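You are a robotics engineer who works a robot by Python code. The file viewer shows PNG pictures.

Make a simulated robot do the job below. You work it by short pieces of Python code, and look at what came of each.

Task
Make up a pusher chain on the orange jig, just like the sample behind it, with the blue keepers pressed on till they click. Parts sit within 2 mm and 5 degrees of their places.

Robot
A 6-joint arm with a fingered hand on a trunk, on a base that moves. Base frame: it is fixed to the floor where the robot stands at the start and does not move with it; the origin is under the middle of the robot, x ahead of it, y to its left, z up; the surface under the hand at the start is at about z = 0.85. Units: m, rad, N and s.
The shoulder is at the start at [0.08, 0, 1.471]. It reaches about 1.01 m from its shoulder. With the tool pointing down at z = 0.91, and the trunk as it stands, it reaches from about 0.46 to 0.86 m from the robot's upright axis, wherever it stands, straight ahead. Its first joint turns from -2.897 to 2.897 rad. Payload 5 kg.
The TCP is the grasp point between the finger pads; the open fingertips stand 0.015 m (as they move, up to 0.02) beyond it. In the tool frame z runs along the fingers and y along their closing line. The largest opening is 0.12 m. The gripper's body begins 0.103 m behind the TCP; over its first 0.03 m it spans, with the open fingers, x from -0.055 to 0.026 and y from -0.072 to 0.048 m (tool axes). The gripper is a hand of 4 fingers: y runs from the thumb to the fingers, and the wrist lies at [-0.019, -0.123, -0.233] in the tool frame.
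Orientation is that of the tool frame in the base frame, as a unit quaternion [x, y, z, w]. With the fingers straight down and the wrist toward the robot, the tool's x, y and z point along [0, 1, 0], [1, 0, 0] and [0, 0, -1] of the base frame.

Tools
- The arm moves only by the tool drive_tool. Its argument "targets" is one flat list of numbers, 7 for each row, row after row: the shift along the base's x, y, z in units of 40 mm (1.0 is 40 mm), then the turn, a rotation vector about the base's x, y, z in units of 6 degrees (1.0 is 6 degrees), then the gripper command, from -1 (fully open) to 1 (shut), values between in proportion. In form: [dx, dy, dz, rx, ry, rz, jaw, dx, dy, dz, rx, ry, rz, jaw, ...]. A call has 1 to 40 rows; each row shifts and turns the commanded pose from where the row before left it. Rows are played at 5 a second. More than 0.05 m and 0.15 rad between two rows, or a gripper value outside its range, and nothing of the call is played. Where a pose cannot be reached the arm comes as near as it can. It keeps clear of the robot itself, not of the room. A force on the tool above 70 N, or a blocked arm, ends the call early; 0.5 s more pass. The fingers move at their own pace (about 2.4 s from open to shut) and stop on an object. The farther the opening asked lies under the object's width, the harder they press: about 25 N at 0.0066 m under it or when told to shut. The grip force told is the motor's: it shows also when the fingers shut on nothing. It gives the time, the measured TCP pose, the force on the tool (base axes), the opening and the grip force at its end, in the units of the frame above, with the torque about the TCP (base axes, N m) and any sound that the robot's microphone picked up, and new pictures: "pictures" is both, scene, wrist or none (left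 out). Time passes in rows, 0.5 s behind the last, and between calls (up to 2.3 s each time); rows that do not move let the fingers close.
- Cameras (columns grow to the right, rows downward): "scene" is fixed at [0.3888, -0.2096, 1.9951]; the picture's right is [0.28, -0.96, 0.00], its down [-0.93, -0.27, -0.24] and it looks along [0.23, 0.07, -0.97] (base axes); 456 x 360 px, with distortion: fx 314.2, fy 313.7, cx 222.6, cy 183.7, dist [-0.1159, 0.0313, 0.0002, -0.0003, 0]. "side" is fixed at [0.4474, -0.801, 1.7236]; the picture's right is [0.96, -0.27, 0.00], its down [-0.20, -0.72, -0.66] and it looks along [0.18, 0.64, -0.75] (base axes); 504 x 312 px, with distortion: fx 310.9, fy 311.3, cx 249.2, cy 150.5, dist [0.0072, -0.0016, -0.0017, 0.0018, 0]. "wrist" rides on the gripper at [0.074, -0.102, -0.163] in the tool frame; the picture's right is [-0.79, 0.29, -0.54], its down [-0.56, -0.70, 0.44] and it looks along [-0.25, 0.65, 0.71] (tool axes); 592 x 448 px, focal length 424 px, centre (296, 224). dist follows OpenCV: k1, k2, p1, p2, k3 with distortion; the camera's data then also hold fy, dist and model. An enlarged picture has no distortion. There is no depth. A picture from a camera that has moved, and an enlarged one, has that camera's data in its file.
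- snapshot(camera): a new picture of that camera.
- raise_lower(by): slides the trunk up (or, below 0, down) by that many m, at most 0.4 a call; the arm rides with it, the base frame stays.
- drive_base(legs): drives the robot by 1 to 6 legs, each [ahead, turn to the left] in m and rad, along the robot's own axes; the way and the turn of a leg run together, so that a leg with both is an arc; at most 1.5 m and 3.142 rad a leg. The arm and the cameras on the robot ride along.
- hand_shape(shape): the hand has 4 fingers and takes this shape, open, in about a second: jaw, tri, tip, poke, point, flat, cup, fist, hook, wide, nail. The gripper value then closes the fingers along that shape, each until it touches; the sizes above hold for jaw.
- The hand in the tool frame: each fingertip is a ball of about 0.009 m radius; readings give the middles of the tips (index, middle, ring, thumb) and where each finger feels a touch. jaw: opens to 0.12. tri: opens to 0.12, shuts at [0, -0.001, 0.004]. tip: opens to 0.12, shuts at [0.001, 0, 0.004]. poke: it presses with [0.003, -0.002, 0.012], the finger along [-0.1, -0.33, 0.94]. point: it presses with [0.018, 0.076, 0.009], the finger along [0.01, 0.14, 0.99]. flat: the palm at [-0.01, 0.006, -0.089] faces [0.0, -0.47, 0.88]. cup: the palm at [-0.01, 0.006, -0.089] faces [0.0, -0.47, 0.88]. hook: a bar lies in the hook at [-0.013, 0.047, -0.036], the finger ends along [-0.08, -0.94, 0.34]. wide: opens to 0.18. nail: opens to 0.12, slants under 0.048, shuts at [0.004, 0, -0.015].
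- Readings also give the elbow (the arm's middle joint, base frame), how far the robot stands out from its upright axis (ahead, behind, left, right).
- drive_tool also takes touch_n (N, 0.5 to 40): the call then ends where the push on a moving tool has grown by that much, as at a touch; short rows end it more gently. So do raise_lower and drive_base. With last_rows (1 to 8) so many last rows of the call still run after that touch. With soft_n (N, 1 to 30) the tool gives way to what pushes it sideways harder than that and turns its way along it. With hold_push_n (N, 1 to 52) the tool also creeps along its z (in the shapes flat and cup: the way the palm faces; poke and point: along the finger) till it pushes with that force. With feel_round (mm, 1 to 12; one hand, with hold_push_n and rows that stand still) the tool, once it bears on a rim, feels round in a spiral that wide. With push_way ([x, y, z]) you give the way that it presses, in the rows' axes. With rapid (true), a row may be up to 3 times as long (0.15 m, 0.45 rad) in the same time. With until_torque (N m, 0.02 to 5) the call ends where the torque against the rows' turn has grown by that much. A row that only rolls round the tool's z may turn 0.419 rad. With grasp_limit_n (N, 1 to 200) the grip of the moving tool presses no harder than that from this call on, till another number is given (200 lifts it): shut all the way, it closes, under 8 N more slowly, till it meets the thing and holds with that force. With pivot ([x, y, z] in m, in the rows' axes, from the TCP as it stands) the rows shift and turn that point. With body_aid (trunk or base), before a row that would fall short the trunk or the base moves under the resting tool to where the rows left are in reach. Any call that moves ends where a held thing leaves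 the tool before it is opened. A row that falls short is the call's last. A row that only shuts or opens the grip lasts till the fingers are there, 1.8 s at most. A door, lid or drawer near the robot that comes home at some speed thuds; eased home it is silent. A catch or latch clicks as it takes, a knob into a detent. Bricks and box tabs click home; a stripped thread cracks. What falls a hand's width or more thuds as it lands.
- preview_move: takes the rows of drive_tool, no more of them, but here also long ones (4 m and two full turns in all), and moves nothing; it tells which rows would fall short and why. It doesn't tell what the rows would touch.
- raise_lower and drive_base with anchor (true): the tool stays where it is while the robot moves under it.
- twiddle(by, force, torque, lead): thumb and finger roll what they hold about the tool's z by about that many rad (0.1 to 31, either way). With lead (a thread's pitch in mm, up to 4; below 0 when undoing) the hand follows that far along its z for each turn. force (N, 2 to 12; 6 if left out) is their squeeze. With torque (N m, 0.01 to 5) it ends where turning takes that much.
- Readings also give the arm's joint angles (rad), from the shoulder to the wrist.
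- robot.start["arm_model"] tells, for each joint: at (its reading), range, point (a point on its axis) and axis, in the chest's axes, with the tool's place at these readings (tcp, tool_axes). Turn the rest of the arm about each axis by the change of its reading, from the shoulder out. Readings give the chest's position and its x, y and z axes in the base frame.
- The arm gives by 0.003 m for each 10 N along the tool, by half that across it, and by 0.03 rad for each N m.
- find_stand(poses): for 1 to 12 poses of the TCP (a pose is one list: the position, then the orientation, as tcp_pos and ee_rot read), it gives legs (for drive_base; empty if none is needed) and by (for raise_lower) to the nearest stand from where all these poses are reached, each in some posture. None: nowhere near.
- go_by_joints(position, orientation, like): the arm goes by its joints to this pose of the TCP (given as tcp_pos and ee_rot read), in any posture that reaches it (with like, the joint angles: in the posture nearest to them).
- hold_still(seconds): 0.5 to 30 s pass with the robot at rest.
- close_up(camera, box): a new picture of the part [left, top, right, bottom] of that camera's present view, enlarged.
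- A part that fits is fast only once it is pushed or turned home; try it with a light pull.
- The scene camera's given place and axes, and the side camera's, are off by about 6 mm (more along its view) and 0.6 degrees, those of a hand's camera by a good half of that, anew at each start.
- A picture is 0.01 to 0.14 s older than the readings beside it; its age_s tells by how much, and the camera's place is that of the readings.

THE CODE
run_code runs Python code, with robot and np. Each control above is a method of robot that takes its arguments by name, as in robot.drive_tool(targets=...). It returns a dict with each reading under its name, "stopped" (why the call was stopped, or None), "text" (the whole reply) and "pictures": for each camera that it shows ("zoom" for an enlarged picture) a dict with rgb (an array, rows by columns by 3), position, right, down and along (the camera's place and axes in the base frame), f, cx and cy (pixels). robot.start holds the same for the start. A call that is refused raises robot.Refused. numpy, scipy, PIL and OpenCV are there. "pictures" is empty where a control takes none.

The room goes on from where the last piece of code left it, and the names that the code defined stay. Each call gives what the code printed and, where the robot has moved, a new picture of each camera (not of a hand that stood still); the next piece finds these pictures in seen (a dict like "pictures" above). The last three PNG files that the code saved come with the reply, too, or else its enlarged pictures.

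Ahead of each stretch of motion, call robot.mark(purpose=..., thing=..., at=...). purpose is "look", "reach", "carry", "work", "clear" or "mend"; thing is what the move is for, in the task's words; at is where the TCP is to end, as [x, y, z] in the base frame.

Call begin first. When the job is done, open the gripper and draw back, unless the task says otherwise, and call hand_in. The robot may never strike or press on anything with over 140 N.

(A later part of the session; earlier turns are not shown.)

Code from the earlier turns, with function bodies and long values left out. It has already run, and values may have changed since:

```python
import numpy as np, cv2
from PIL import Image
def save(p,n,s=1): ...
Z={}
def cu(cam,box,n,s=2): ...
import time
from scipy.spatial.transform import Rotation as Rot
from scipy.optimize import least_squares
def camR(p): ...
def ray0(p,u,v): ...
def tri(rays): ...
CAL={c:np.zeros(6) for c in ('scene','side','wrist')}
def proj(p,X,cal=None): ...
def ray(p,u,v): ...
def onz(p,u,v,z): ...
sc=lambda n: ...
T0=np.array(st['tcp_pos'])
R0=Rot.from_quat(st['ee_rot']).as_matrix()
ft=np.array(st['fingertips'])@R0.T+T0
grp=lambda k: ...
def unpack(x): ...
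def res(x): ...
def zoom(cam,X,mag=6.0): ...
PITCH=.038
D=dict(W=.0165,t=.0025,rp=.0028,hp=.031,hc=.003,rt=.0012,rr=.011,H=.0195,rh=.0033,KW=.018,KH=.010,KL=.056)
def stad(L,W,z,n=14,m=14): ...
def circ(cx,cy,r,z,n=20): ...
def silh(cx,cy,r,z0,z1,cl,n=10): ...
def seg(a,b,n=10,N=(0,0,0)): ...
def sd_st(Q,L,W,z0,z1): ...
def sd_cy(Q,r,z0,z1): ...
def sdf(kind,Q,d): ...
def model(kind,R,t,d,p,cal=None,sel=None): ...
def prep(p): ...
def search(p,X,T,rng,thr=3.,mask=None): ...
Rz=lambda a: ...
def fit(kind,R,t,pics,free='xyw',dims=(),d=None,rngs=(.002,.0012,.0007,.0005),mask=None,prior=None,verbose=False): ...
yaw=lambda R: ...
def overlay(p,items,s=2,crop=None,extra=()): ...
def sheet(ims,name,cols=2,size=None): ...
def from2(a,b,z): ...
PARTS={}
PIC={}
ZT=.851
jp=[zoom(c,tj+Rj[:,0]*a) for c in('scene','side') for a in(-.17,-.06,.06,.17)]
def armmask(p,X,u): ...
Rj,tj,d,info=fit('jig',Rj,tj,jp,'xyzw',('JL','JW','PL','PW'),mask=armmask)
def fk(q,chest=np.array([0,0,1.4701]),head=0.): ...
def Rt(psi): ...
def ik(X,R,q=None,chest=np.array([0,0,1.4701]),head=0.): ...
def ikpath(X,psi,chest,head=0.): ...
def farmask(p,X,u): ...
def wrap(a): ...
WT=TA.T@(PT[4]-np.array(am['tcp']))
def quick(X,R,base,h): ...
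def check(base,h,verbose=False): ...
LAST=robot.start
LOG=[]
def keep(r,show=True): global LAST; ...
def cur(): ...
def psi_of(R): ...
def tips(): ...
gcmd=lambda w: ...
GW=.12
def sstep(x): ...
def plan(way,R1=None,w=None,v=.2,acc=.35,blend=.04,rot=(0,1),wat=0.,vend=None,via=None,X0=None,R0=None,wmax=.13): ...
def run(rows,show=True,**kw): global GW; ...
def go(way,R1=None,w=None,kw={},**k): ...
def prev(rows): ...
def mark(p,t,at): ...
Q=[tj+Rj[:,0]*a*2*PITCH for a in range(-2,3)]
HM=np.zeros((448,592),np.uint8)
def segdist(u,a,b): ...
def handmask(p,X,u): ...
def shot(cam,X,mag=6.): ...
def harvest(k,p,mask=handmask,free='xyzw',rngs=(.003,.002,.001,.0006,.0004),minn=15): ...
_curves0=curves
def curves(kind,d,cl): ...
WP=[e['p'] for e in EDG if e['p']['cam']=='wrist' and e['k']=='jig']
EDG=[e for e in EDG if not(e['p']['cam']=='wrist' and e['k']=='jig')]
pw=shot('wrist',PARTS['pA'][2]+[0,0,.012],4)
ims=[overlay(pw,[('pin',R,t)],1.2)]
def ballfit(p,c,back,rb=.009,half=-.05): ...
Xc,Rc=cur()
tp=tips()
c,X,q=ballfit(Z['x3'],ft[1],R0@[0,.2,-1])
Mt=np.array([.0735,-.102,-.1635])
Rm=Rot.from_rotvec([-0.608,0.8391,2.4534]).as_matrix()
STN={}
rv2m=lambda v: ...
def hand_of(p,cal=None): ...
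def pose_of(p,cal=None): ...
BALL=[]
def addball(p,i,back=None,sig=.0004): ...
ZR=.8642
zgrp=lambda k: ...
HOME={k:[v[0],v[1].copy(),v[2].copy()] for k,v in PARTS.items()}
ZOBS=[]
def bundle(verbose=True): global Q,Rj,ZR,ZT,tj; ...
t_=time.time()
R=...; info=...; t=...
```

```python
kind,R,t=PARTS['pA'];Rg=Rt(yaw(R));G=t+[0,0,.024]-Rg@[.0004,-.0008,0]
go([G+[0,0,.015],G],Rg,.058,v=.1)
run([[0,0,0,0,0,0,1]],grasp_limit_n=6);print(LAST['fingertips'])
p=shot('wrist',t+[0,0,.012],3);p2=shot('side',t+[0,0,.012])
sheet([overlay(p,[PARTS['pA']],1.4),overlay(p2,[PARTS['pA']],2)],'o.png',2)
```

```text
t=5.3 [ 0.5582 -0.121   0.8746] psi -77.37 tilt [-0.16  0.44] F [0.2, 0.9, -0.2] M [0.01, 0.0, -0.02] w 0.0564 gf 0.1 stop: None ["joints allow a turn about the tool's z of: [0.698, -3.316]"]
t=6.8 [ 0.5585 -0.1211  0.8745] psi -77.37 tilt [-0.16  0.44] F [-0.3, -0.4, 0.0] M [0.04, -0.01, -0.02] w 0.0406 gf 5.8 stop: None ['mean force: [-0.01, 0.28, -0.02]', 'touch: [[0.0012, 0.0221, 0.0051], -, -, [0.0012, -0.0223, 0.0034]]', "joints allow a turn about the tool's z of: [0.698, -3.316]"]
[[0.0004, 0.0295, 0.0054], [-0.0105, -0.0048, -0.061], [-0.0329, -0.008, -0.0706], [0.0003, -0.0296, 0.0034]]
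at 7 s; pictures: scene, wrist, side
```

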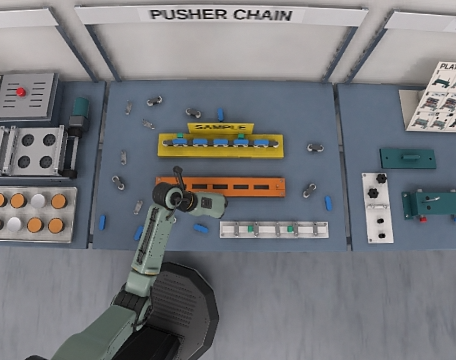

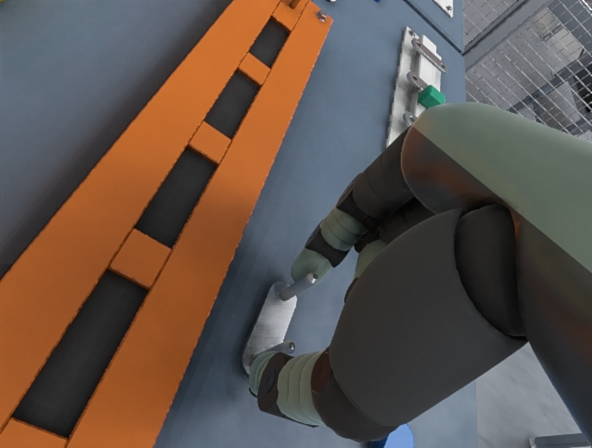

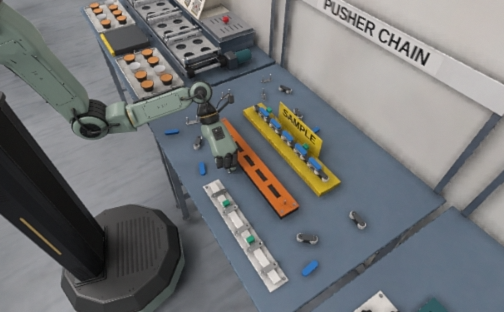

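View /workdir/runs/start0/o.png

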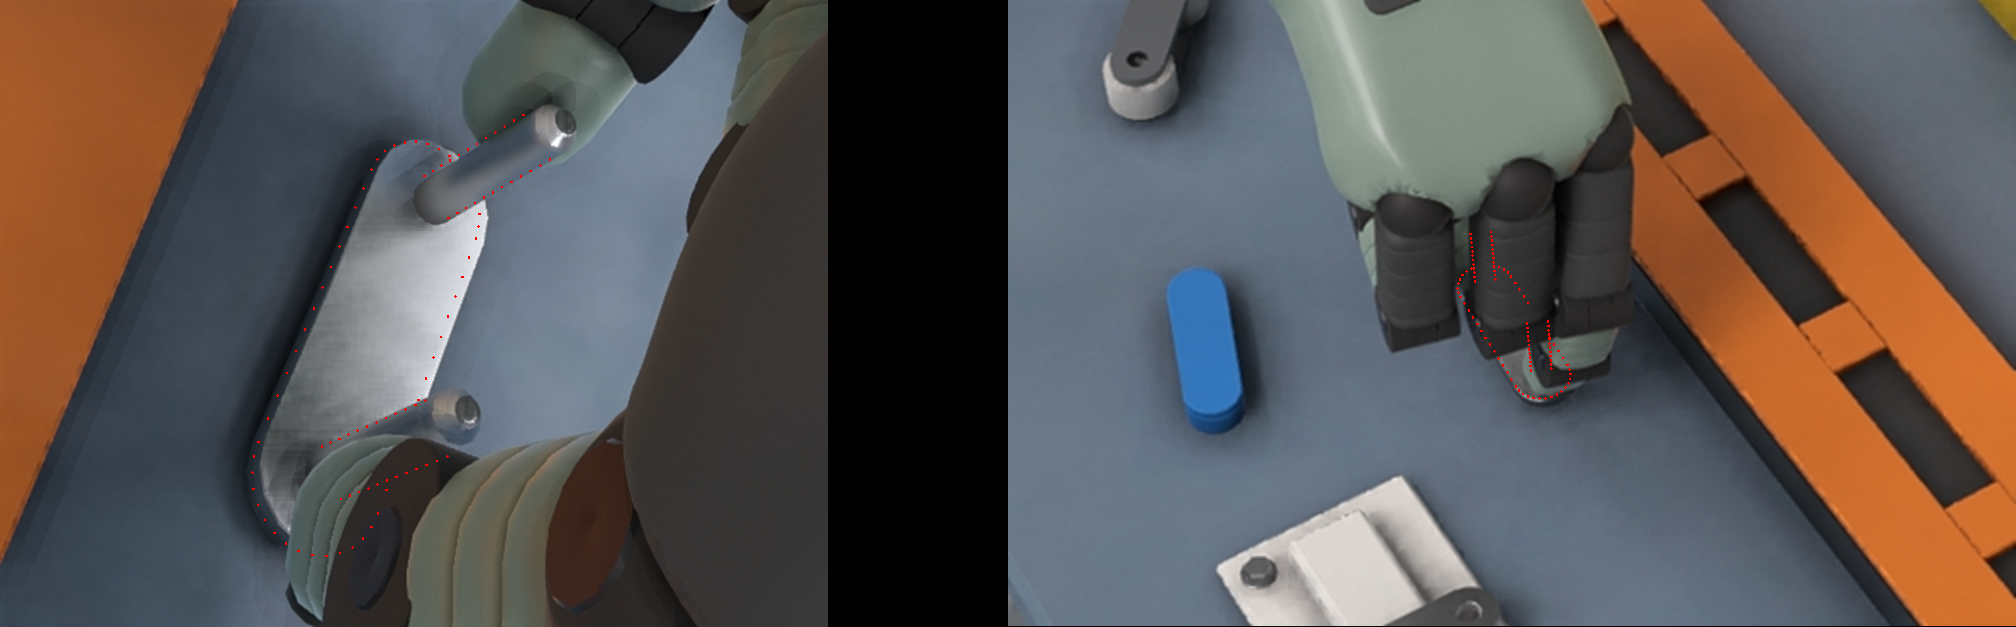

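```python
import os,itertools
_cnt=itertools.count()
def show(ims,cols=2,size=None):
    n='v%03d.png'%next(_cnt);sheet(ims,n,cols,size);im=Image.open(n)
    if max(im.size)>1800: im.resize((int(im.width*1800/max(im.size)),int(im.height*1800/max(im.size))),Image.LANCZOS).save(n)
def curves(kind,d,cl):
    if kind=='pin':
        h=PITCH/2;C=[(*stad(PITCH+d['W']-.0003,d['W']-.0003,d['t']),'all')]
        for s in (h,-h): C+=[(*silh(s,0,d['rp'],.006,d['hp']-d['hc']-.001,cl,12),'all')]
        if np.linalg.norm(cl)<.5:
            for s in (h,-h): C+=[(*circ(s,0,d['rt'],d['hp'],12),'all')]
        return C
    return _curves0(kind,d,cl)
for hp in (.031,.032):
    R,t,d,info=fit('pin',*PARTS['pA'][1:],[pw],'xyw',('hp','rt'),d=dict(D,hp=hp,rt=.0013),mask=handmask,rngs=(.001,.0006,.0004,.0003));print(d['hp'],d['rt'],t-PARTS['pA'][2],info['inl'])
D.update(hp=d['hp'],rt=d['rt'])
def hcur():
    X,R=cur();s=STN.get(LAST['clock'])
    return (X,R) if s is None else (X+s[:3],rv2m(s[3:])@R)
def locate(obs,rngs=(.002,.001,.0006,.0004)):
    """refine the hand's pose from static things (picture,key) seen by the wrist camera"""
    ck=obs[0][0]['clock'];STN.setdefault(ck,np.zeros(6))
    for rg in rngs:
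        ob=[]
        for p,k in obs:
            kind,R,t=PARTS[k];X,T,sel=model(kind,R,t,D,p)
            dist=np.linalg.norm(X-pose_of(p)[0],axis=1);ppm=p['f']/np.percentile(dist,30)
            e,n,ok,b=search(p,X,T,max(rg*ppm,1.5),mask=handmask)
            ok&=clear_of(p,X,k)
            if ok.sum()>3: ob.append((p,X[ok],e[ok],n[ok],1/np.hypot(.35,.00008*p['f']/dist[ok])))
        def rs(x):
            cal=dict(CAL,stn={ck:x})
            a=np.concatenate([((proj(p,X,cal)-e)*n).sum(1)*w for p,X,e,n,w in ob])/max(1,rg/.0006)
            return np.r_[np.sign(a)*np.sqrt(np.log1p(a*a/2.25)*2.25)*.5,x[:3]/.0005,x[3:]/.0012]
        s=least_squares(rs,STN[ck],x_scale=.001);STN[ck]=s.x
    return np.round(s.x*1e3,2),len(s.fun),round(float(np.mean(abs(s.fun[:-6])<.7)),2)
HELD=None
def clear_of(p,X,k):
    ok=np.ones(len(X),bool);o,_=pose_of(p);v=o-X;v/=np.linalg.norm(v,axis=1)[:,None]
    S=X[:,None]+v[:,None]*np.arange(.001,.09,.001)[None,:,None]
    for j,(kind,R,t) in PARTS.items():
        if j==k or j=='jig' or np.linalg.norm(X-t,axis=1).min()>.11: continue
        ok&=sdf(kind,(S-t)@R,D).min(1)>(.002 if j==HELD else .0003)
    return ok
def hold(k):
    global HELD,REL
    X,R=hcur();HELD=k;REL=(R.T@PARTS[k][1],R.T@(PARTS[k][2]-X))
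def follow():
    X,R=hcur();PARTS[HELD][1:]=R@REL[0],X+R@REL[1]
def eul(R): # roll about own x, pitch about own y, in degrees
    return np.round(np.degrees(Rot.from_matrix(Rz(np.radians(yaw(R))).T@R).as_rotvec())[:2],2)
pg=shot('wrist',PARTS['pA'][2]+[0,0,.014],3.5)
pj=[shot('wrist',Q[1],2.2),shot('wrist',(Q[2]+Q[3])/2,2.5)]
print(locate([(p,'jig') for p in pj]))
R,t,d,info=fit(*PARTS['pA'],[pg],'xyw',mask=handmask);print(t-PARTS['pA'][2],yaw(R),info['inl'])
PARTS['pA'][1:]=R,t;hold('pA');print(REL[1])
show([overlay(pg,[PARTS['pA']],1.4),overlay(pj[0],[PARTS['jig']],1.4)])
def tcp_for(Rp,tp):
    Rh=Rp@REL[0].T;return tp-Rh@REL[1],Rh
Xh,Rh=tcp_for(Rj,Q[2]+[0,0,.008]);Rh=Rt(psi_of(Rh))
mark('carry','pin link',Xh-[0,0,.011])
X,_=cur()
go([X+[0,0,.05],Xh+[0,0,.025],Xh],Rh,v=.12,rot=(.25,.75));print(LAST['fingertips'])
```

```text
0.03211042842829219 0.0010619828234628278 [-0.      0.0002  0.    ] 0.753968253968254
0.03211045823215628 0.0010619862428816278 [-0.      0.0002  0.    ] 0.753968253968254
(array([ 0.49,  0.35, -0.22,  0.61,  0.59,  0.71]), 227, 0.74)
[ 0.     -0.0006  0.    ] -77.86986821029173 0.5567010309278351
[ 0.001  -0.0007  0.0244]
t=9.0 [ 0.6362 -0.1259  0.9054] psi -73.09 tilt [ 0.36 -0.06] F [0.9, 0.8, 0.7] M [-0.01, 0.03, 0.05] w 0.0398 gf 5.1 stop: None ['touch: [[0.001, 0.0224, 0.0042], -, -, [0.0009, -0.0219, 0.003]]', "joints allow a turn about the tool's z of: [1.571, -3.316]"]
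[[0.0006, 0.0277, 0.0045], [-0.0112, -0.0027, -0.0682], [-0.0333, -0.0051, -0.0765], [0.0003, -0.0296, 0.0034]]
at 9 s; pictures: scene, wrist, side, v000.png
```

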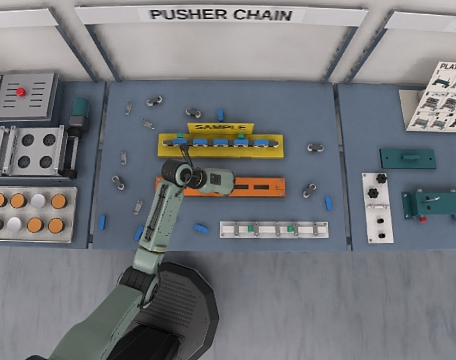

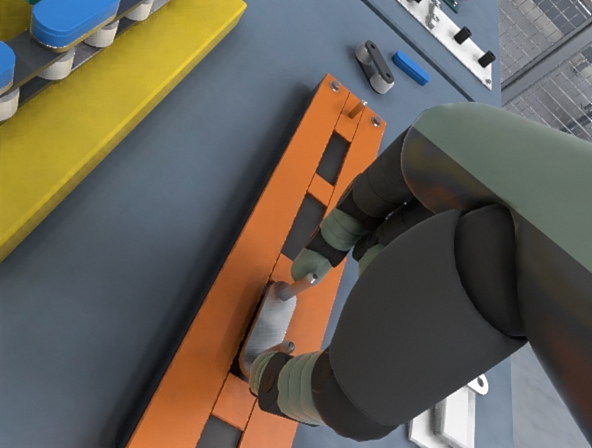

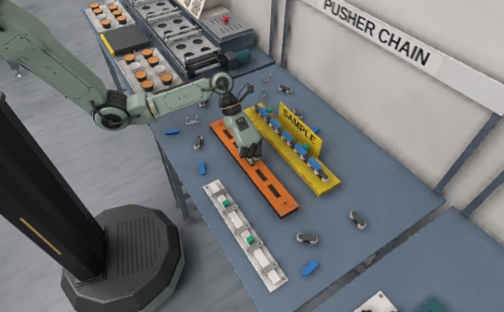

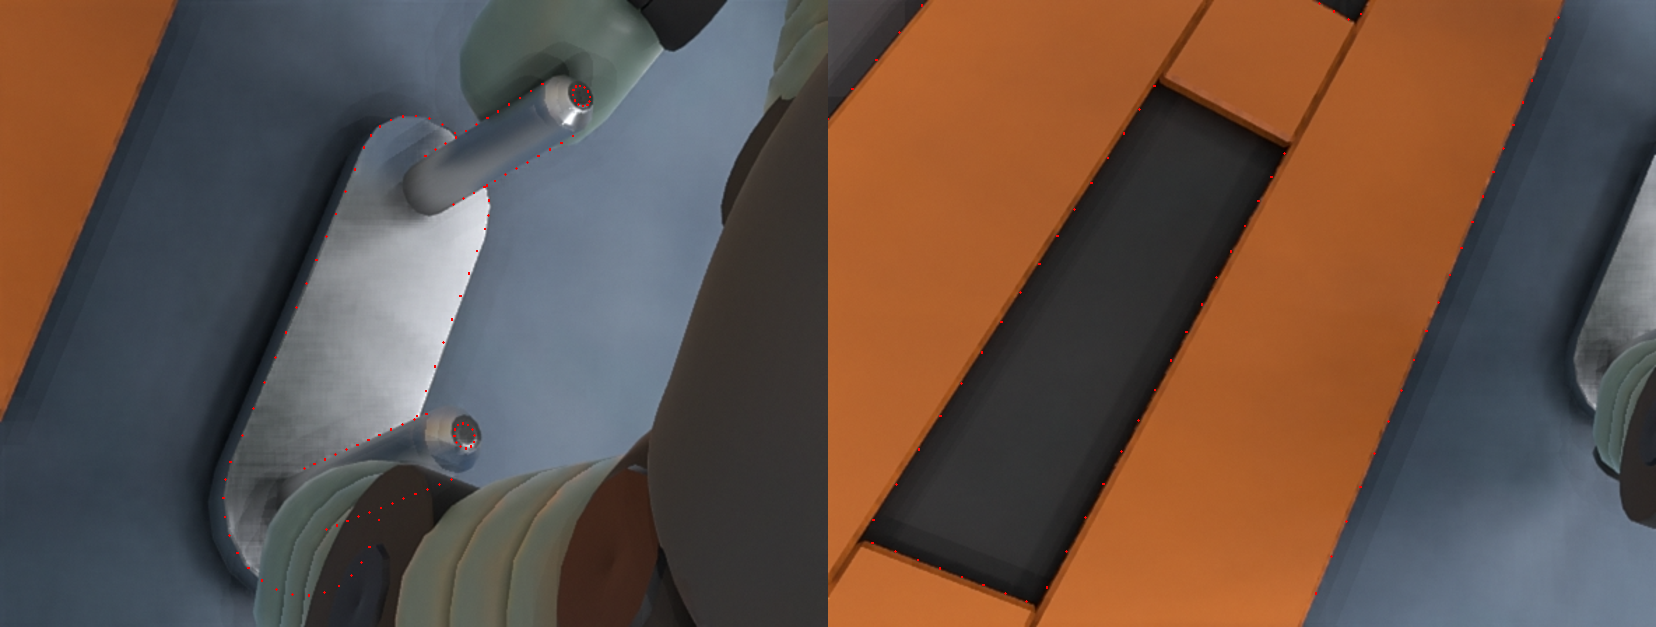

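```python
follow()
a=shot('wrist',Q[2]+Rj[:,0]*-.035+Rj[:,1]*.012,4.5);b=shot('wrist',PARTS['pA'][2]+[0,0,.012],3.2)
c=shot('wrist',tj+Rj[:,0]*.2,5);d_=shot('side',tj+Rj[:,0]*.19,6)
show([overlay(a,[PARTS['jig']],1.5),overlay(b,[PARTS['pA'],PARTS['jig']],1.5),overlay(c,[PARTS['jig']],1.5),overlay(d_,[PARTS['jig']],1.75)])
```

```text
at 9 s; pictures: v001.png
```

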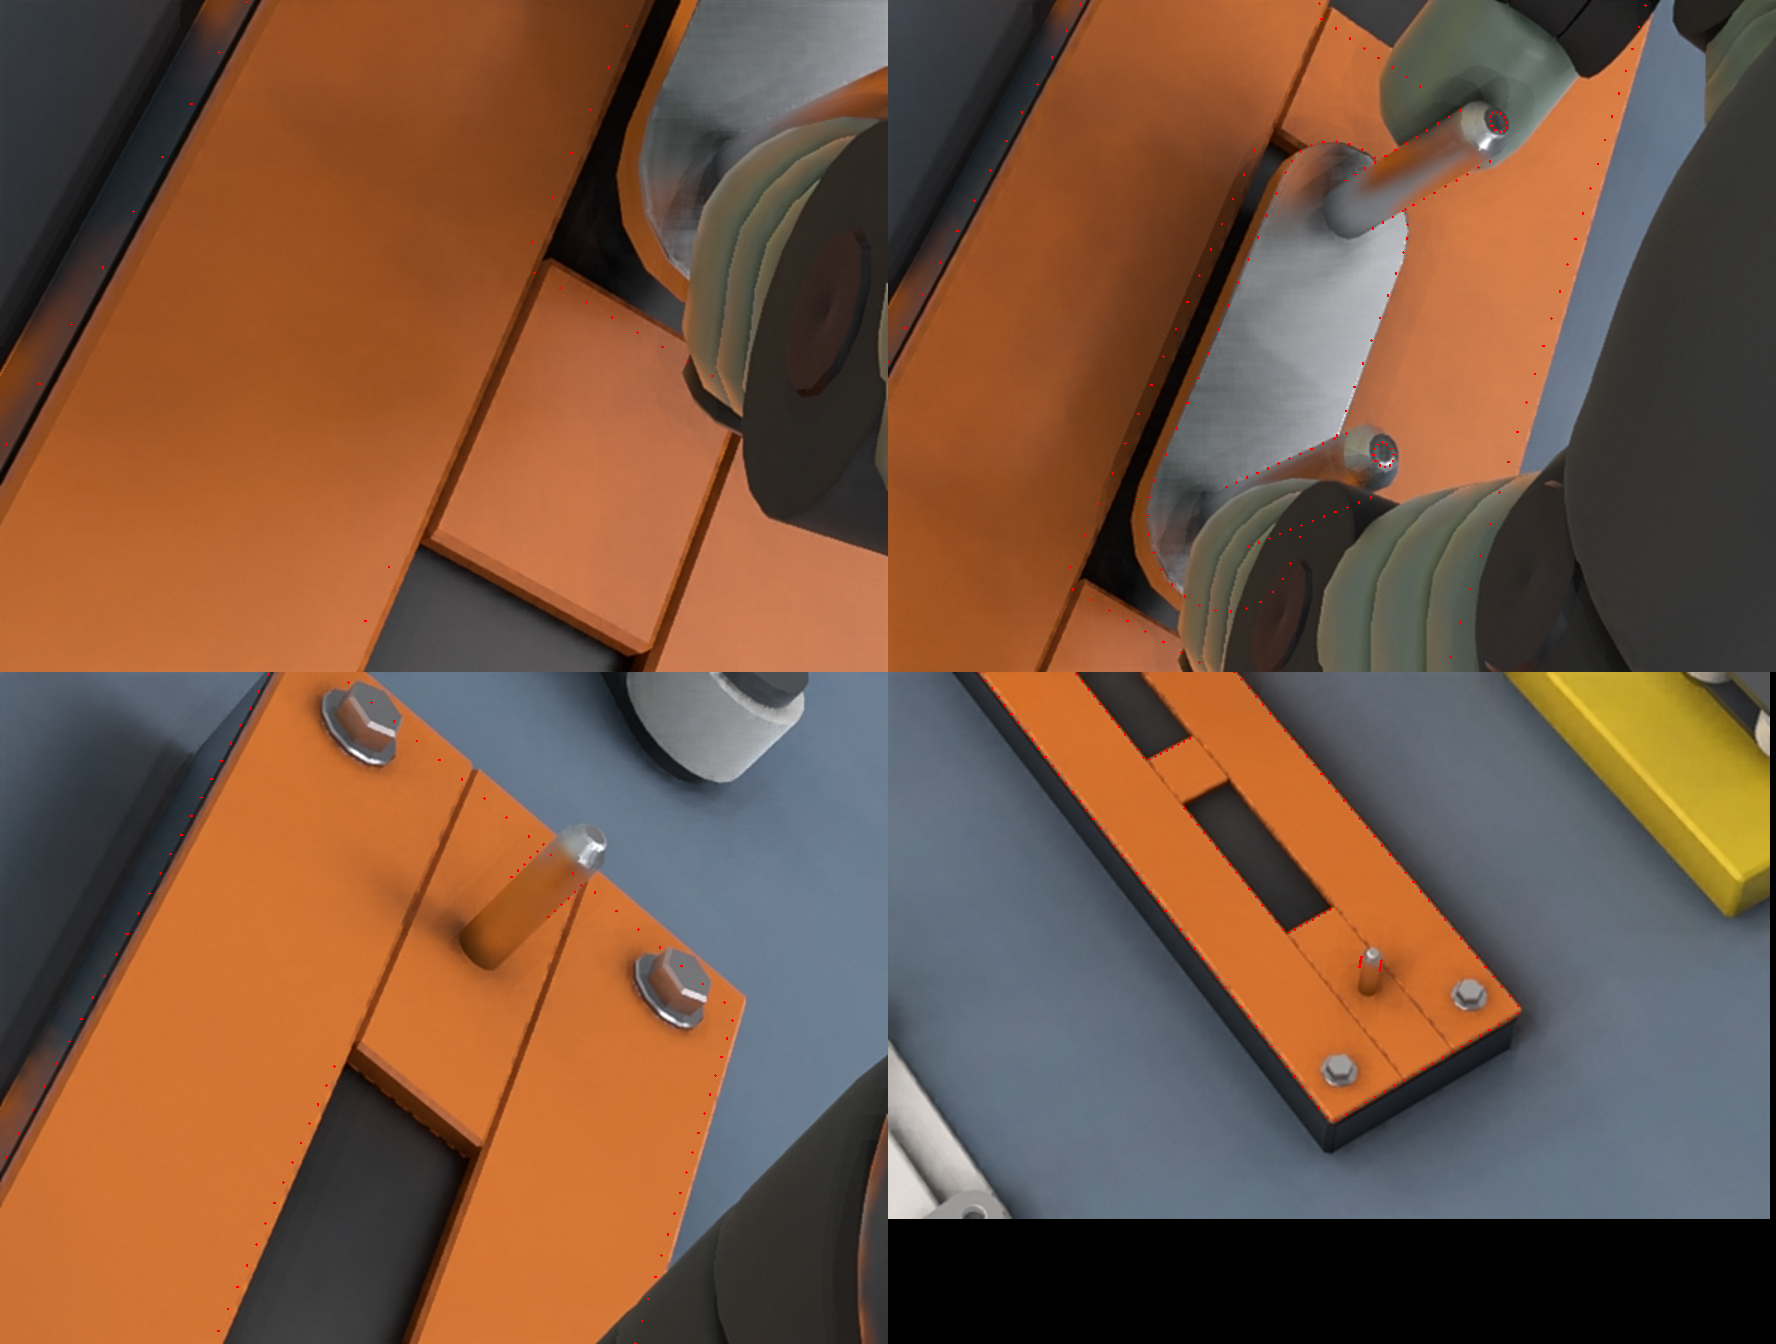

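```python
_curves1=curves
D.update(pd=.0024,ch=.0005,JW=.070,JL=.478,PW=.018,PL=.0564)
def curves(kind,d,cl):
    if kind!='jig': return _curves1(kind,d,cl)
    C=[]
    def wall(a,b,n,N):
        for z,m in((-d['ch'],'far'),(-d['pd'],'near')): C.append((*seg([*a,z],[*b,z],n,N),m))
    a=d['JL']/2;b=d['JW']/2
    wall([-a,b],[a,b],160,(0,1,0));wall([-a,-b],[a,-b],160,(0,-1,0));wall([a,-b],[a,b],20,(1,0,0));wall([-a,-b],[-a,b],20,(-1,0,0))
    a=d['PL']/2;b=d['PW']/2
    for i in range(-2,3):
        c=i*2*PITCH
        wall([c-a+.003,b],[c+a-.003,b],18,(0,-1,0));wall([c-a+.003,-b],[c+a-.003,-b],18,(0,1,0))
        wall([c-a,-b+.002],[c-a,b-.002],10,(1,0,0));wall([c+a,-b+.002],[c+a,b-.002],10,(-1,0,0))
    return C
_prep0=prep
def prep_or(p):
    if '_o' not in p:
        g=_prep0(p);p['_o']=np.repeat((g[...,0]-g[...,2])[...,None],3,-1)
    return p['_o']
_search0=search
def search_k(kind,p,X,T,rng,**k):
    global prep
    prep=prep_or if kind=='jig' else _prep0
    try: return _search0(p,X,T,rng,**(dict(k,thr=8.) if kind=='jig' else k))
    finally: prep=_prep0
KIND=[None]
_model0=model
def model(kind,*a,**k):
    KIND[0]=kind;return _model0(kind,*a,**k)
def search(p,X,T,rng,**k): return search_k(KIND[0],p,X,T,rng,**k)
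JD=['JL','JW','PL','PW','pd']
def grab(k,p,mask=handmask,rg=.0006,minn=8,pose=None):
    """store edges of part k in picture p near the present estimate"""
    kind,R,t=PARTS[k] if pose is None else pose
    X,T,sel=model(kind,R,t,D,p);dist=np.linalg.norm(X-pose_of(p)[0],axis=1);ppm=p['f']/np.linalg.norm(pose_of(p)[0]-t)
    e,n,ok,b=search(p,X,T,max(rg*ppm,1.5),mask=mask)
    if 'clear' not in p or k not in p['clear']: p.setdefault('clear',{})[k]=clear_of(p,X,k) if p.get('clock',0)>8 else None
    c=p['clear'][k]
    if c is not None and len(c)==len(ok): ok&=c
    if ok.sum()<minn: return
    o=dict(p=p,k=k,L=((X-t)@R)[ok],e=e[ok],n=n[ok],w=1/np.hypot(.35,.00008*p['f']/dist[ok]),mask=mask)
    if kind=='jig':
        o['dL']=np.array([((model(kind,R,t,dict(D,**{a:D[a]+1e-4}),p,sel=sel)[0]-X)@R)[ok]/1e-4 for a in JD]);o['d0']=np.array([D[a] for a in JD])
    EDG[:]=[x for x in EDG if not(x['p'] is p and x['k']==k)]+[o]
def bundle(verbose=True,sp=.0007,sr=.0012):
    global ZT,ZR,Rj,tj,Q
    ks=sorted({e['k'] for e in EDG});cl=sorted({e['p']['clock'] for e in EDG if e['p']['cam']=='wrist'}|{b[0]['clock'] for b in BALL});n0=21+len(JD)
    def un(x):
        cal={c:x[6*i:6*i+6] for i,c in enumerate(('scene','side','wrist'))};z=dict(zip(('tab','rail','jig'),x[18:21]))
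        cal['stn']={c:x[n0+6*i:n0+6+6*i] for i,c in enumerate(cl)};o=n0+6*len(cl)
        return cal,z,{k:(Rz(x[o+3*i+2]),np.r_[x[o+3*i:o+3*i+2],z[zgrp(k)]]) for i,k in enumerate(ks)},x[21:n0]
    def rs(x):
        cal,z,PP,jd=un(x);r=[]
        for e in EDG:
            R,t=PP[e['k']];L=e['L'] if 'dL' not in e else e['L']+np.tensordot(jd-e['d0'],e['dL'],1)
            a=((proj(e['p'],L@R.T+t,cal)-e['e'])*e['n']).sum(1)*e['w']
            r.append(np.sign(a)*np.sqrt(np.log1p(a*a/2.25)*2.25)*min(1,np.sqrt(20/len(a))))
        for p,f,u,s in BALL:
            X,R=hand_of(p,cal);r.append((proj(p,X+R@f,cal)-u)/s)
        for c,s in (('scene',1),('side',1),('wrist',.55)): r+=[cal[c][:3]/(np.array([.004,.004,.007])*s),cal[c][3:]/(.007*s)]
        for c in cl: r+=[cal['stn'][c][:3]/sp,cal['stn'][c][3:]/sr]
        for g,v,s in ZOBS: r.append([(z[g]-v)/s])
        return np.concatenate(r)
    x0=np.concatenate([CAL['scene'],CAL['side'],CAL['wrist'],[ZT,ZR,tj[2]],[D[a] for a in JD]]+[STN.get(c,np.zeros(6)) for c in cl]+[np.r_[HOME[k][2][:2],np.radians(yaw(HOME[k][1]))] for k in ks])
    s=least_squares(rs,x0,x_scale=.001,max_nfev=10)
    cal,z,PP,jd=un(s.x);STN.update(cal.pop('stn'));CAL.update(cal);ZT,ZR=z['tab'],z['rail'];D.update(zip(JD,jd))
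    for k in ks:
        if np.linalg.norm(PARTS[k][2]-HOME[k][2])<.004: PARTS[k][1:]=PP[k][0].copy(),PP[k][1].copy()
        HOME[k][1:]=PP[k]
    Rj,tj=PP['jig'];Q=[tj+Rj[:,0]*a*2*PITCH for a in range(-2,3)]
    sd=np.sqrt(np.diag(np.linalg.inv(s.jac.T@s.jac)))
    if verbose:
        print('cost',round(2*s.cost,1),len(s.fun),CAL,{a:round(b,5) for a,b in z.items()},'sd z',sd[18:21],dict(zip(JD,np.round(jd*1e3,2))));print({c:np.round(STN[c]*1e3,1) for c in cl});print('jig',tj,yaw(Rj),sd[n0+6*len(cl)+3*ks.index('jig'):][:3])
pj3=[a,b,c,shot('wrist',Q[1],2.5),shot('wrist',Q[3],3)]
print(locate([(p,'jig') for p in pj3],(.003,.002,.001,.0006)));follow()
EDG[:]=[e for e in EDG if e['k']!='jig']
jf=[shot('scene',Q[4]),shot('side',Q[4]+Rj[:,0]*.02)]
for it in range(2):
    for p in jp: grab('jig',p,armmask,.001)
    for p in jf+WP+pj+pj3: grab('jig',p,rg=.001 if it==0 else .0005)
    bundle(it==1);follow()
show([overlay(a,[PARTS['jig']],1.5),overlay(b,[PARTS['pA'],PARTS['jig']],1.5),overlay(c,[PARTS['jig']],1.5),overlay(WP[1],[PARTS['jig']],1.5)])
```

```text
(array([ 0.38,  0.81, -2.57,  0.56,  0.58, -1.66]), 372, 0.81)
cost 573.4 7235 {'scene': array([-0.0039,  0.005 , -0.0047,  0.0011,  0.001 , -0.0121]), 'side': array([-0.0005,  0.    ,  0.0062, -0.0008,  0.0023,  0.0039]), 'wrist': array([-0.0028, -0.0002,  0.0027, -0.0008,  0.0042, -0.004 ])} {'tab': np.float64(0.85046), 'rail': np.float64(0.8633), 'jig': np.float64(0.87365)} sd z [0.0006 0.0006 0.0005] {'JL': np.float64(478.61), 'JW': np.float64(69.77), 'PL': np.float64(56.21), 'PW': np.float64(18.19), 'pd': np.float64(2.75)}
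{0.0: array([ 0.2, -0.3,  0.3,  0.1, -0.3, -0. ]), 4.2: array([-0.3, -0. ,  0.5, -0.1,  0.6,  0.1]), 6.8: array([ 0.3, -0. ,  0.7, -0.3,  0. ,  1.1]), 9.0: array([ 0. ,  0.3, -1.4,  0.2,  0.2, -1.1])}
jig [ 0.6368 -0.1256  0.8737] -73.59889862687977 [0.0004 0.0005 0.0023]
at 9 s; pictures: v002.png
```

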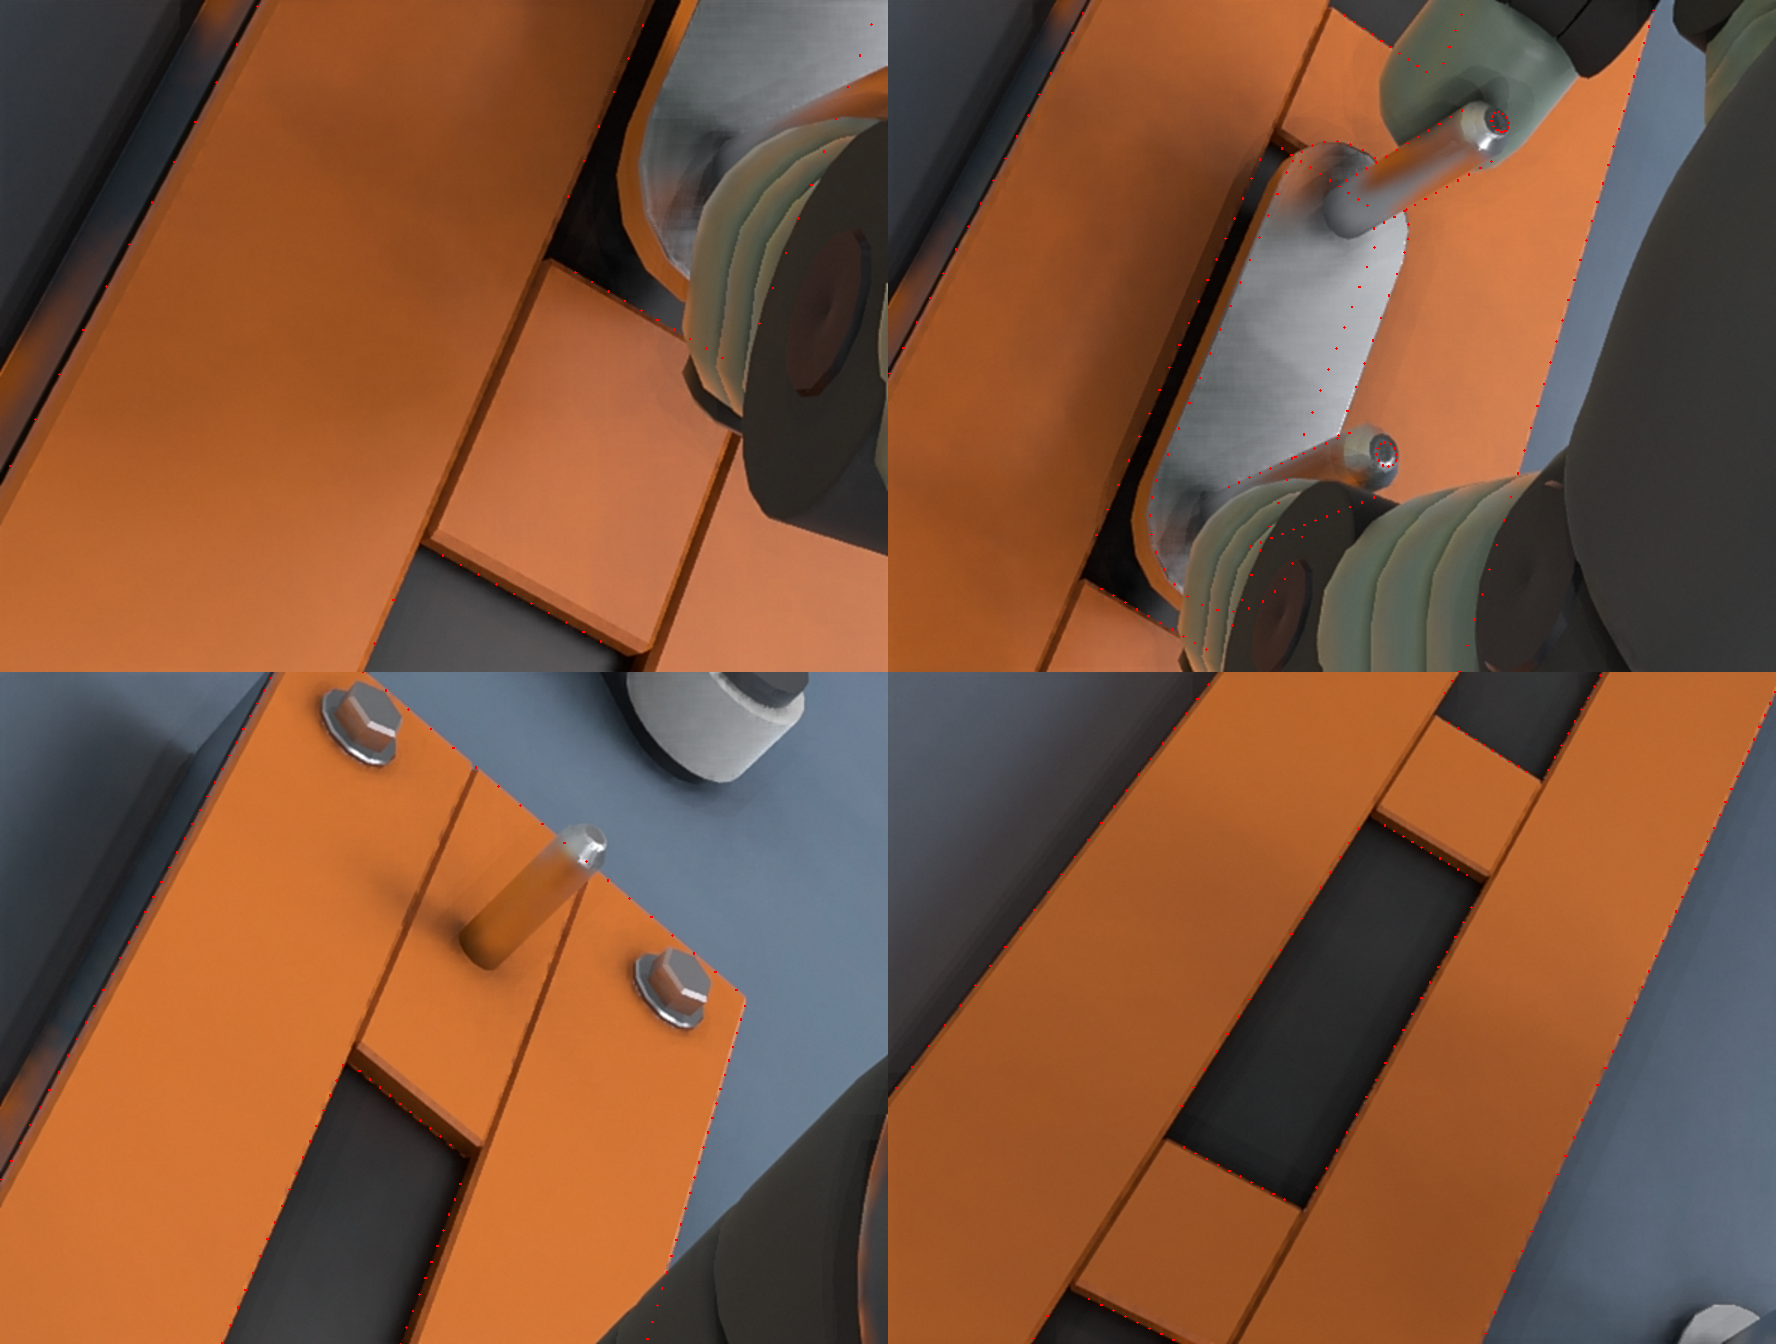

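```python
def fit_prior(kind,R,t,pics,st,sr,frame,rngs=(.0015,.001,.0006,.0004),mask=handmask,about=None,key=None):
    """6-dof fit with priors st (m) and sr (rad) along the axes of 'frame'"""
    c=t if about is None else about;st=np.array(st);sr=np.array(sr)
    def app(x):
        dR=rv2m(frame@x[3:]);return dR@R,c+dR@(t-c)+frame@x[:3]
    x=np.zeros(6)
    for rg in rngs:
        R1,t1=app(x);ob=[]
        for p in pics:
            X,T,sel=model(kind,R1,t1,D,p);ppm=p['f']/np.linalg.norm(pose_of(p)[0]-t1)
            e,n,ok,b=search(p,X,T,max(rg*ppm,1.5),mask=mask)
            if key: ok&=clear_of(p,X,key)
            if ok.sum(): ob.append((p,((X-t1)@R1)[ok],e[ok],n[ok],1/np.hypot(.35,.00008*ppm)))
        def rs(x):
            R2,t2=app(x);a=np.concatenate([((proj(p,L@R2.T+t2)-e)*n).sum(1)*w for p,L,e,n,w in ob])/max(1,rg/.0006)
            return np.r_[np.sign(a)*np.sqrt(np.log1p(a*a/2.25)*2.25)*.6,x[:3]/st,x[3:]/sr]
        s=least_squares(rs,x,x_scale=np.r_[[.001]*3,[.03]*3]);x=s.x
    return (*app(x),dict(dt=np.round(x[:3]*1e3,2),dr=np.round(np.degrees(x[3:]),2),n=[len(o[1]) for o in ob],inl=round(float(np.mean(abs(s.fun[:-6])<.85)),2)))
def rel_to(k,T,R=None):
    _,Rp,tp=PARTS[k];R=Rj if R is None else R
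    return 'off mm (along, across, up) %s yaw %.2f roll/pitch %s'%(np.round((tp-T)@R*1e3,2),(yaw(Rp)-yaw(R)+90)%180-90,eul(Rp))
for p in (Z['x3'],pw,pg,b):
    X,R,_=p['hand'];print(p['clock'],(p['position']-R@Mt-X)*1e3,Rot.from_matrix(camR(p)@Rm.T@R.T).as_rotvec()*1e3,STN[p['clock']]*1e3)
R,t=HOME['pA'][1:]
R,t,info=fit_prior('pin',R,t,[pg],(.002,.002,.0002),(.01,.01,.05),np.eye(3));print(info)
Xg,Rg=hand_of(pg);REL=(Rg.T@R,Rg.T@(t-Xg));print(REL[1]);follow();print(rel_to('pA',Q[2]))
X,Rh=hcur()
R,t,info=fit_prior('pin',*PARTS['pA'][1:],[b],(.001,.001,.0004),(.02,.04,.03),Rh,about=X);print(info)
PARTS['pA'][1:]=R,t;hold('pA');print(rel_to('pA',Q[2]),REL[1])
ps=shot('side',t);show([overlay(b,[PARTS['pA']],1.5),overlay(ps,[PARTS['pA']],4,(t,.05))])
```

```text
0.0 [-0.4 -0.2  0.6] [-0.5819  0.6224  0.4088] [ 0.1538 -0.3009  0.305   0.0692 -0.3456 -0.0465]
4.2 [-1.0332 -0.7558  0.1732] [-0.5257 -0.6626 -0.4855] [-0.3261 -0.0316  0.4649 -0.0593  0.573   0.0782]
6.8 [0.1196 0.4294 1.5191] [-0.7661 -0.4406 -0.0401] [ 0.3338 -0.0373  0.6718 -0.3381  0.015   1.0501]
9.0 [-0.1768 -0.1467 -2.1824] [ 0.8822 -1.2234 -0.5904] [ 0.037   0.2534 -1.402   0.2182  0.2196 -1.11  ]
{'dt': array([-0.12, -0.82, -0.05]), 'dr': array([-0.2 ,  0.67, -0.37]), 'n': [90], 'inl': 0.78}
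[ 0.001  -0.0008  0.0248]
off mm (along, across, up) [-1.03  0.49  5.6 ] yaw -0.05 roll/pitch [-0.07  0.37]
{'dt': array([ 0.19,  0.  , -0.02]), 'dr': array([-0.05, -0.22,  0.04]), 'n': [95], 'inl': 0.85}
off mm (along, across, up) [-1.01  0.58  5.62] yaw -0.08 roll/pitch [-0.3   0.32] [ 0.0011 -0.0007  0.0247]
at 9 s; pictures: v003.png
```

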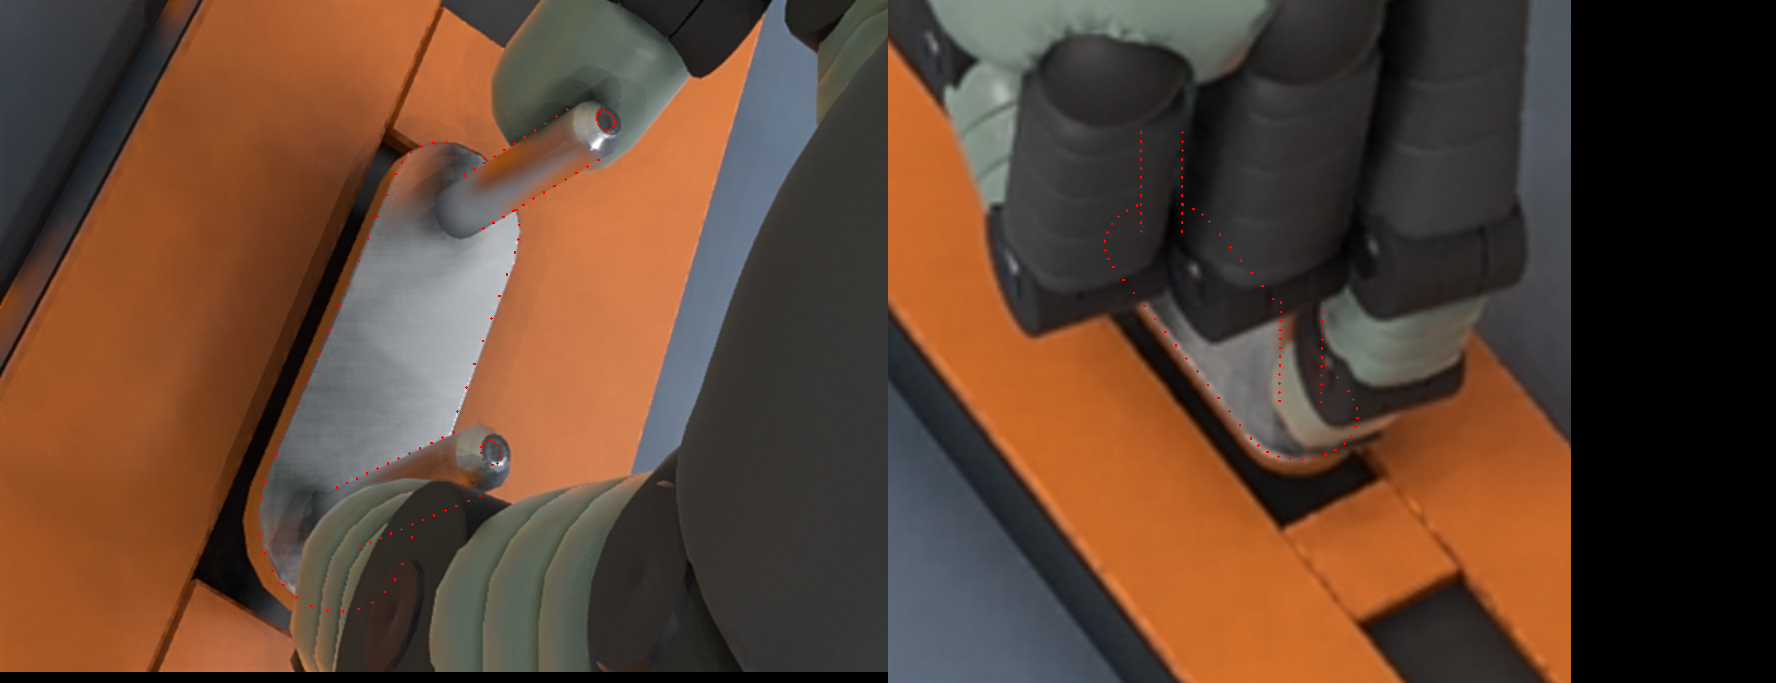

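```python
def shot(cam,X,mag=6.):
    p=zoom(cam,X,mag);X_,R_=cur();p['clock']=LAST['clock']
    ck=p['clock']
    if cam=='wrist' and ck not in HP:
        Rc=camR(p)@Rm.T;Ra=rv2m(.5*Rot.from_matrix(Rc@R_.T).as_rotvec())@R_
        HP[ck]=(.5*X_+.5*(p['position']-Ra@Mt),Ra)
    p['hand']=(*HP.get(ck,(X_,R_)),np.array(LAST['fingertips']));return p
HP={9.0:cur()}
def hcur():
    ck=LAST['clock']
    if ck not in HP: shot('wrist',cur()[0],1.5)
    X,R=HP[ck];s=STN.get(ck)
    return (X,R) if s is None else (X+s[:3],rv2m(s[3:])@R)
def nudge(ds,dyaw=0.,w=None,drot=None,**kw):
    """relative rows; the turn goes with the first row"""
    rows=[np.r_[np.array(d)/.04,(np.array([0,0,dyaw/6]) if drot is None else np.array(drot)/6) if i==0 else np.zeros(3),gcmd(GW if w is None else w)] for i,d in enumerate(ds)]
    return run(rows,**kw)
def survey(k,T,statics,mag=3.2,st=(.001,.001,.0004),sr=(.02,.04,.03),dz=.012,view=True,extra=()):
    hcur();follow()
    ps=[(shot('wrist',X,m),kk) for kk,X,m in statics];b=shot('wrist',PARTS[k][2]+[0,0,dz],mag)
    r=locate(ps+[(b,'jig')],(.003,.0015,.0008,.0005));follow();X,Rh=hcur()
    R,t,info=fit_prior(*PARTS[k],[b]+[shot(c,PARTS[k][2]+[0,0,dz]) for c in extra],st,sr,Rh,about=X,key=k)
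    PARTS[k][1:]=R,t;hold(k);print('hand',r,'part',info);print(k,rel_to(k,T))
    if view: show([overlay(b,[PARTS[k],PARTS['jig']],1.5),overlay(ps[0][0],[PARTS[ps[0][1]]],1.5)])
    return b,ps
def jigviews(T,s=1): return [('jig',T-Rj[:,0]*.05*s,2.5),('jig',T+Rj[:,0]*.09*s,2.5)]
def err(k,T):
    _,R,t=PARTS[k];return T-t,-((yaw(R)-yaw(Rj)+90)%180-90)
e,dy=err('pA',Q[2])
nudge([[e[0],e[1],-.002],[0,0,-.0024]],dy)
b,ps=survey('pA',Q[2],jigviews(Q[2]))
```

```text
t=9.9 [ 0.6369 -0.1274  0.8997] psi -72.86 tilt [0.34 0.05] F [-0.1, -0.7, 0.6] M [0.01, -0.02, 0.02] w 0.039 gf 4.0 stop: None ['touch: [[0.0011, 0.0221, 0.0048], -, -, [0.0013, -0.0219, 0.0037]]', "joints allow a turn about the tool's z of: [1.571, -3.316]"]
hand (array([-0.97,  1.09, -0.16, -0.69, -0.19,  0.74]), 229, 0.91) part {'dt': array([ 0.15, -0.27, -0.65]), 'dr': array([0.78, 1.06, 0.58]), 'n': [91], 'inl': 0.76}
pA off mm (along, across, up) [-1.38  0.3   1.89] yaw -0.35 roll/pitch [0.65 1.1 ]
at 10 s; pictures: scene, wrist, side, v004.png
```

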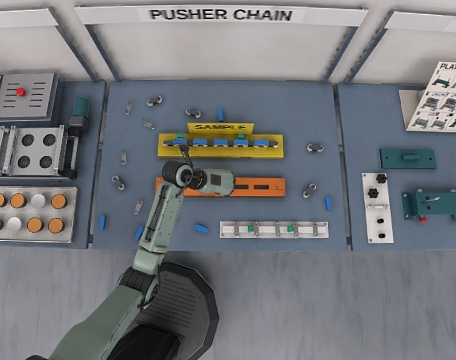

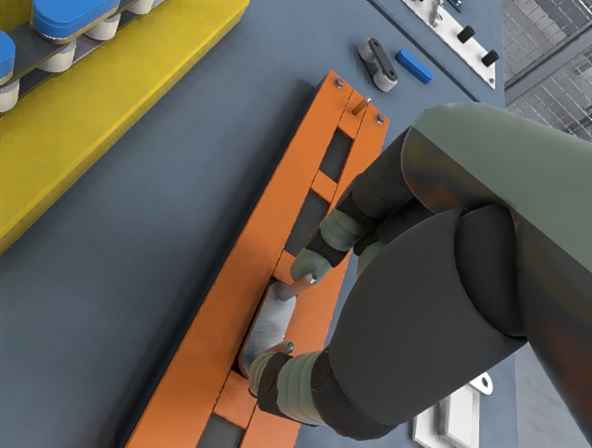

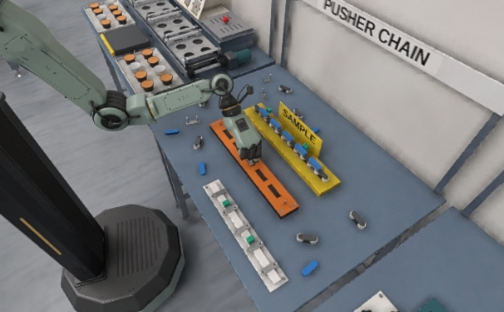

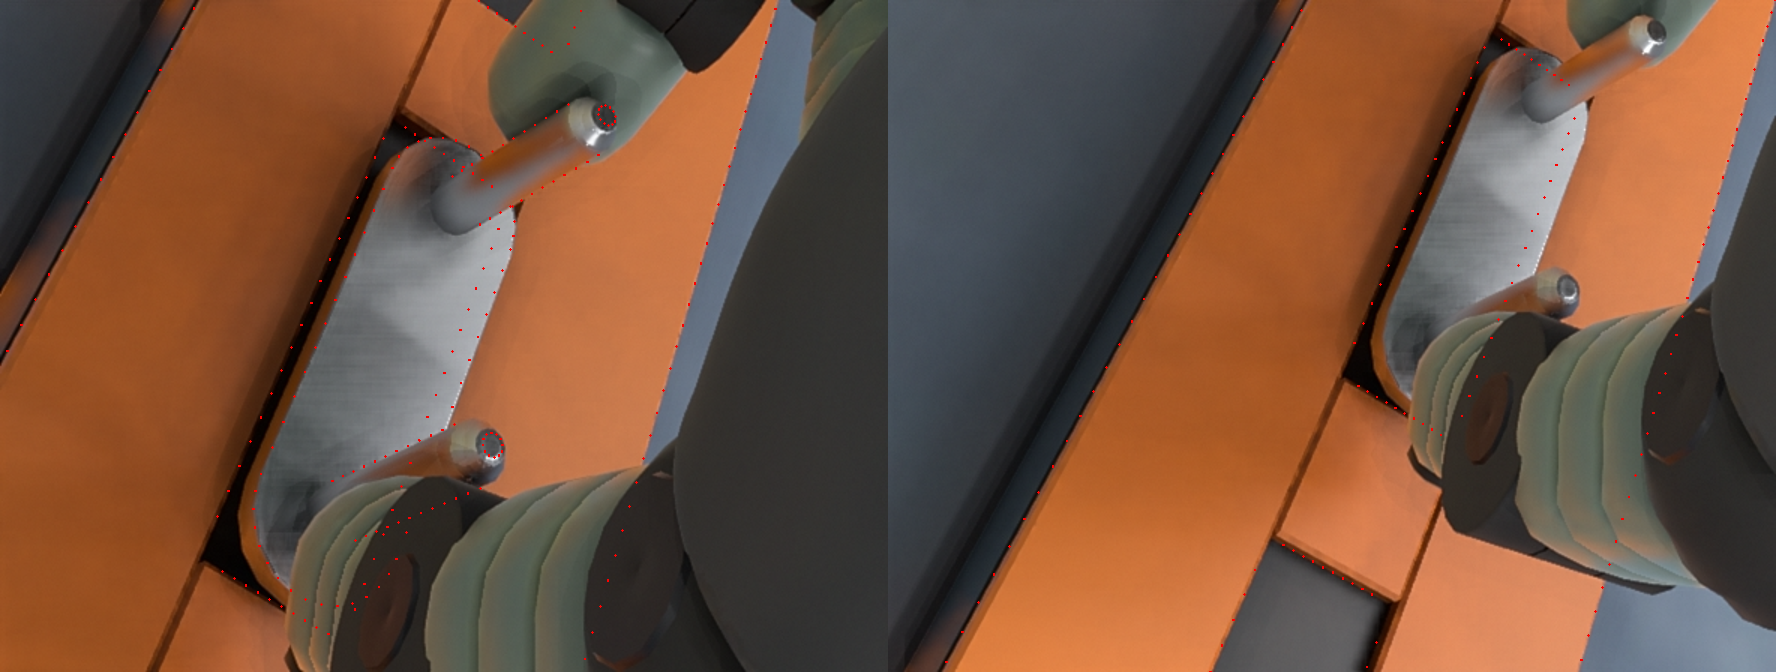

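```python
def warp(p,q):
    s=q['f']/p['f'];M=np.array([[s,0,q['cx']-.5-s*(p['cx']-.5)],[0,s,q['cy']-.5-s*(p['cy']-.5)]])
    return cv2.warpAffine(np.asarray(p['rgb'],np.uint8),M,q['rgb'].shape[1::-1],flags=cv2.INTER_CUBIC)
b9=pj3[1]
g=lambda a:cv2.cvtColor(np.asarray(a,np.uint8),cv2.COLOR_RGB2GRAY)
im=np.dstack([g(warp(b9,b)),g(b['rgb']),g(b['rgb'])]);im2=np.dstack([g(warp(pg,b)),g(b['rgb']),g(b['rgb'])])
show([Image.fromarray(i[60:440,130:460]).resize((825,950),Image.BICUBIC) for i in (im,im2)])
print([ (l['clock'],l['joint angles'],l['fingertips'][0],l['fingertips'][3]) for l in LOG[-3:]])
```

```text
[(6.8, [0.012, 0.138, 0.0, 1.649, -0.63, -1.611, 1.253], [0.0004, 0.0295, 0.0054], [0.0003, -0.0296, 0.0034]), (9.0, [0.031, 0.314, 0.0, 1.494, -0.6, -1.571, 1.171], [0.0006, 0.0277, 0.0045], [0.0003, -0.0296, 0.0034]), (9.9, [0.033, 0.311, 0.0, 1.485, -0.599, -1.56, 1.175], [0.0002, 0.0288, 0.005], [0.0003, -0.0296, 0.0034])]
at 10 s; pictures: v005.png
```

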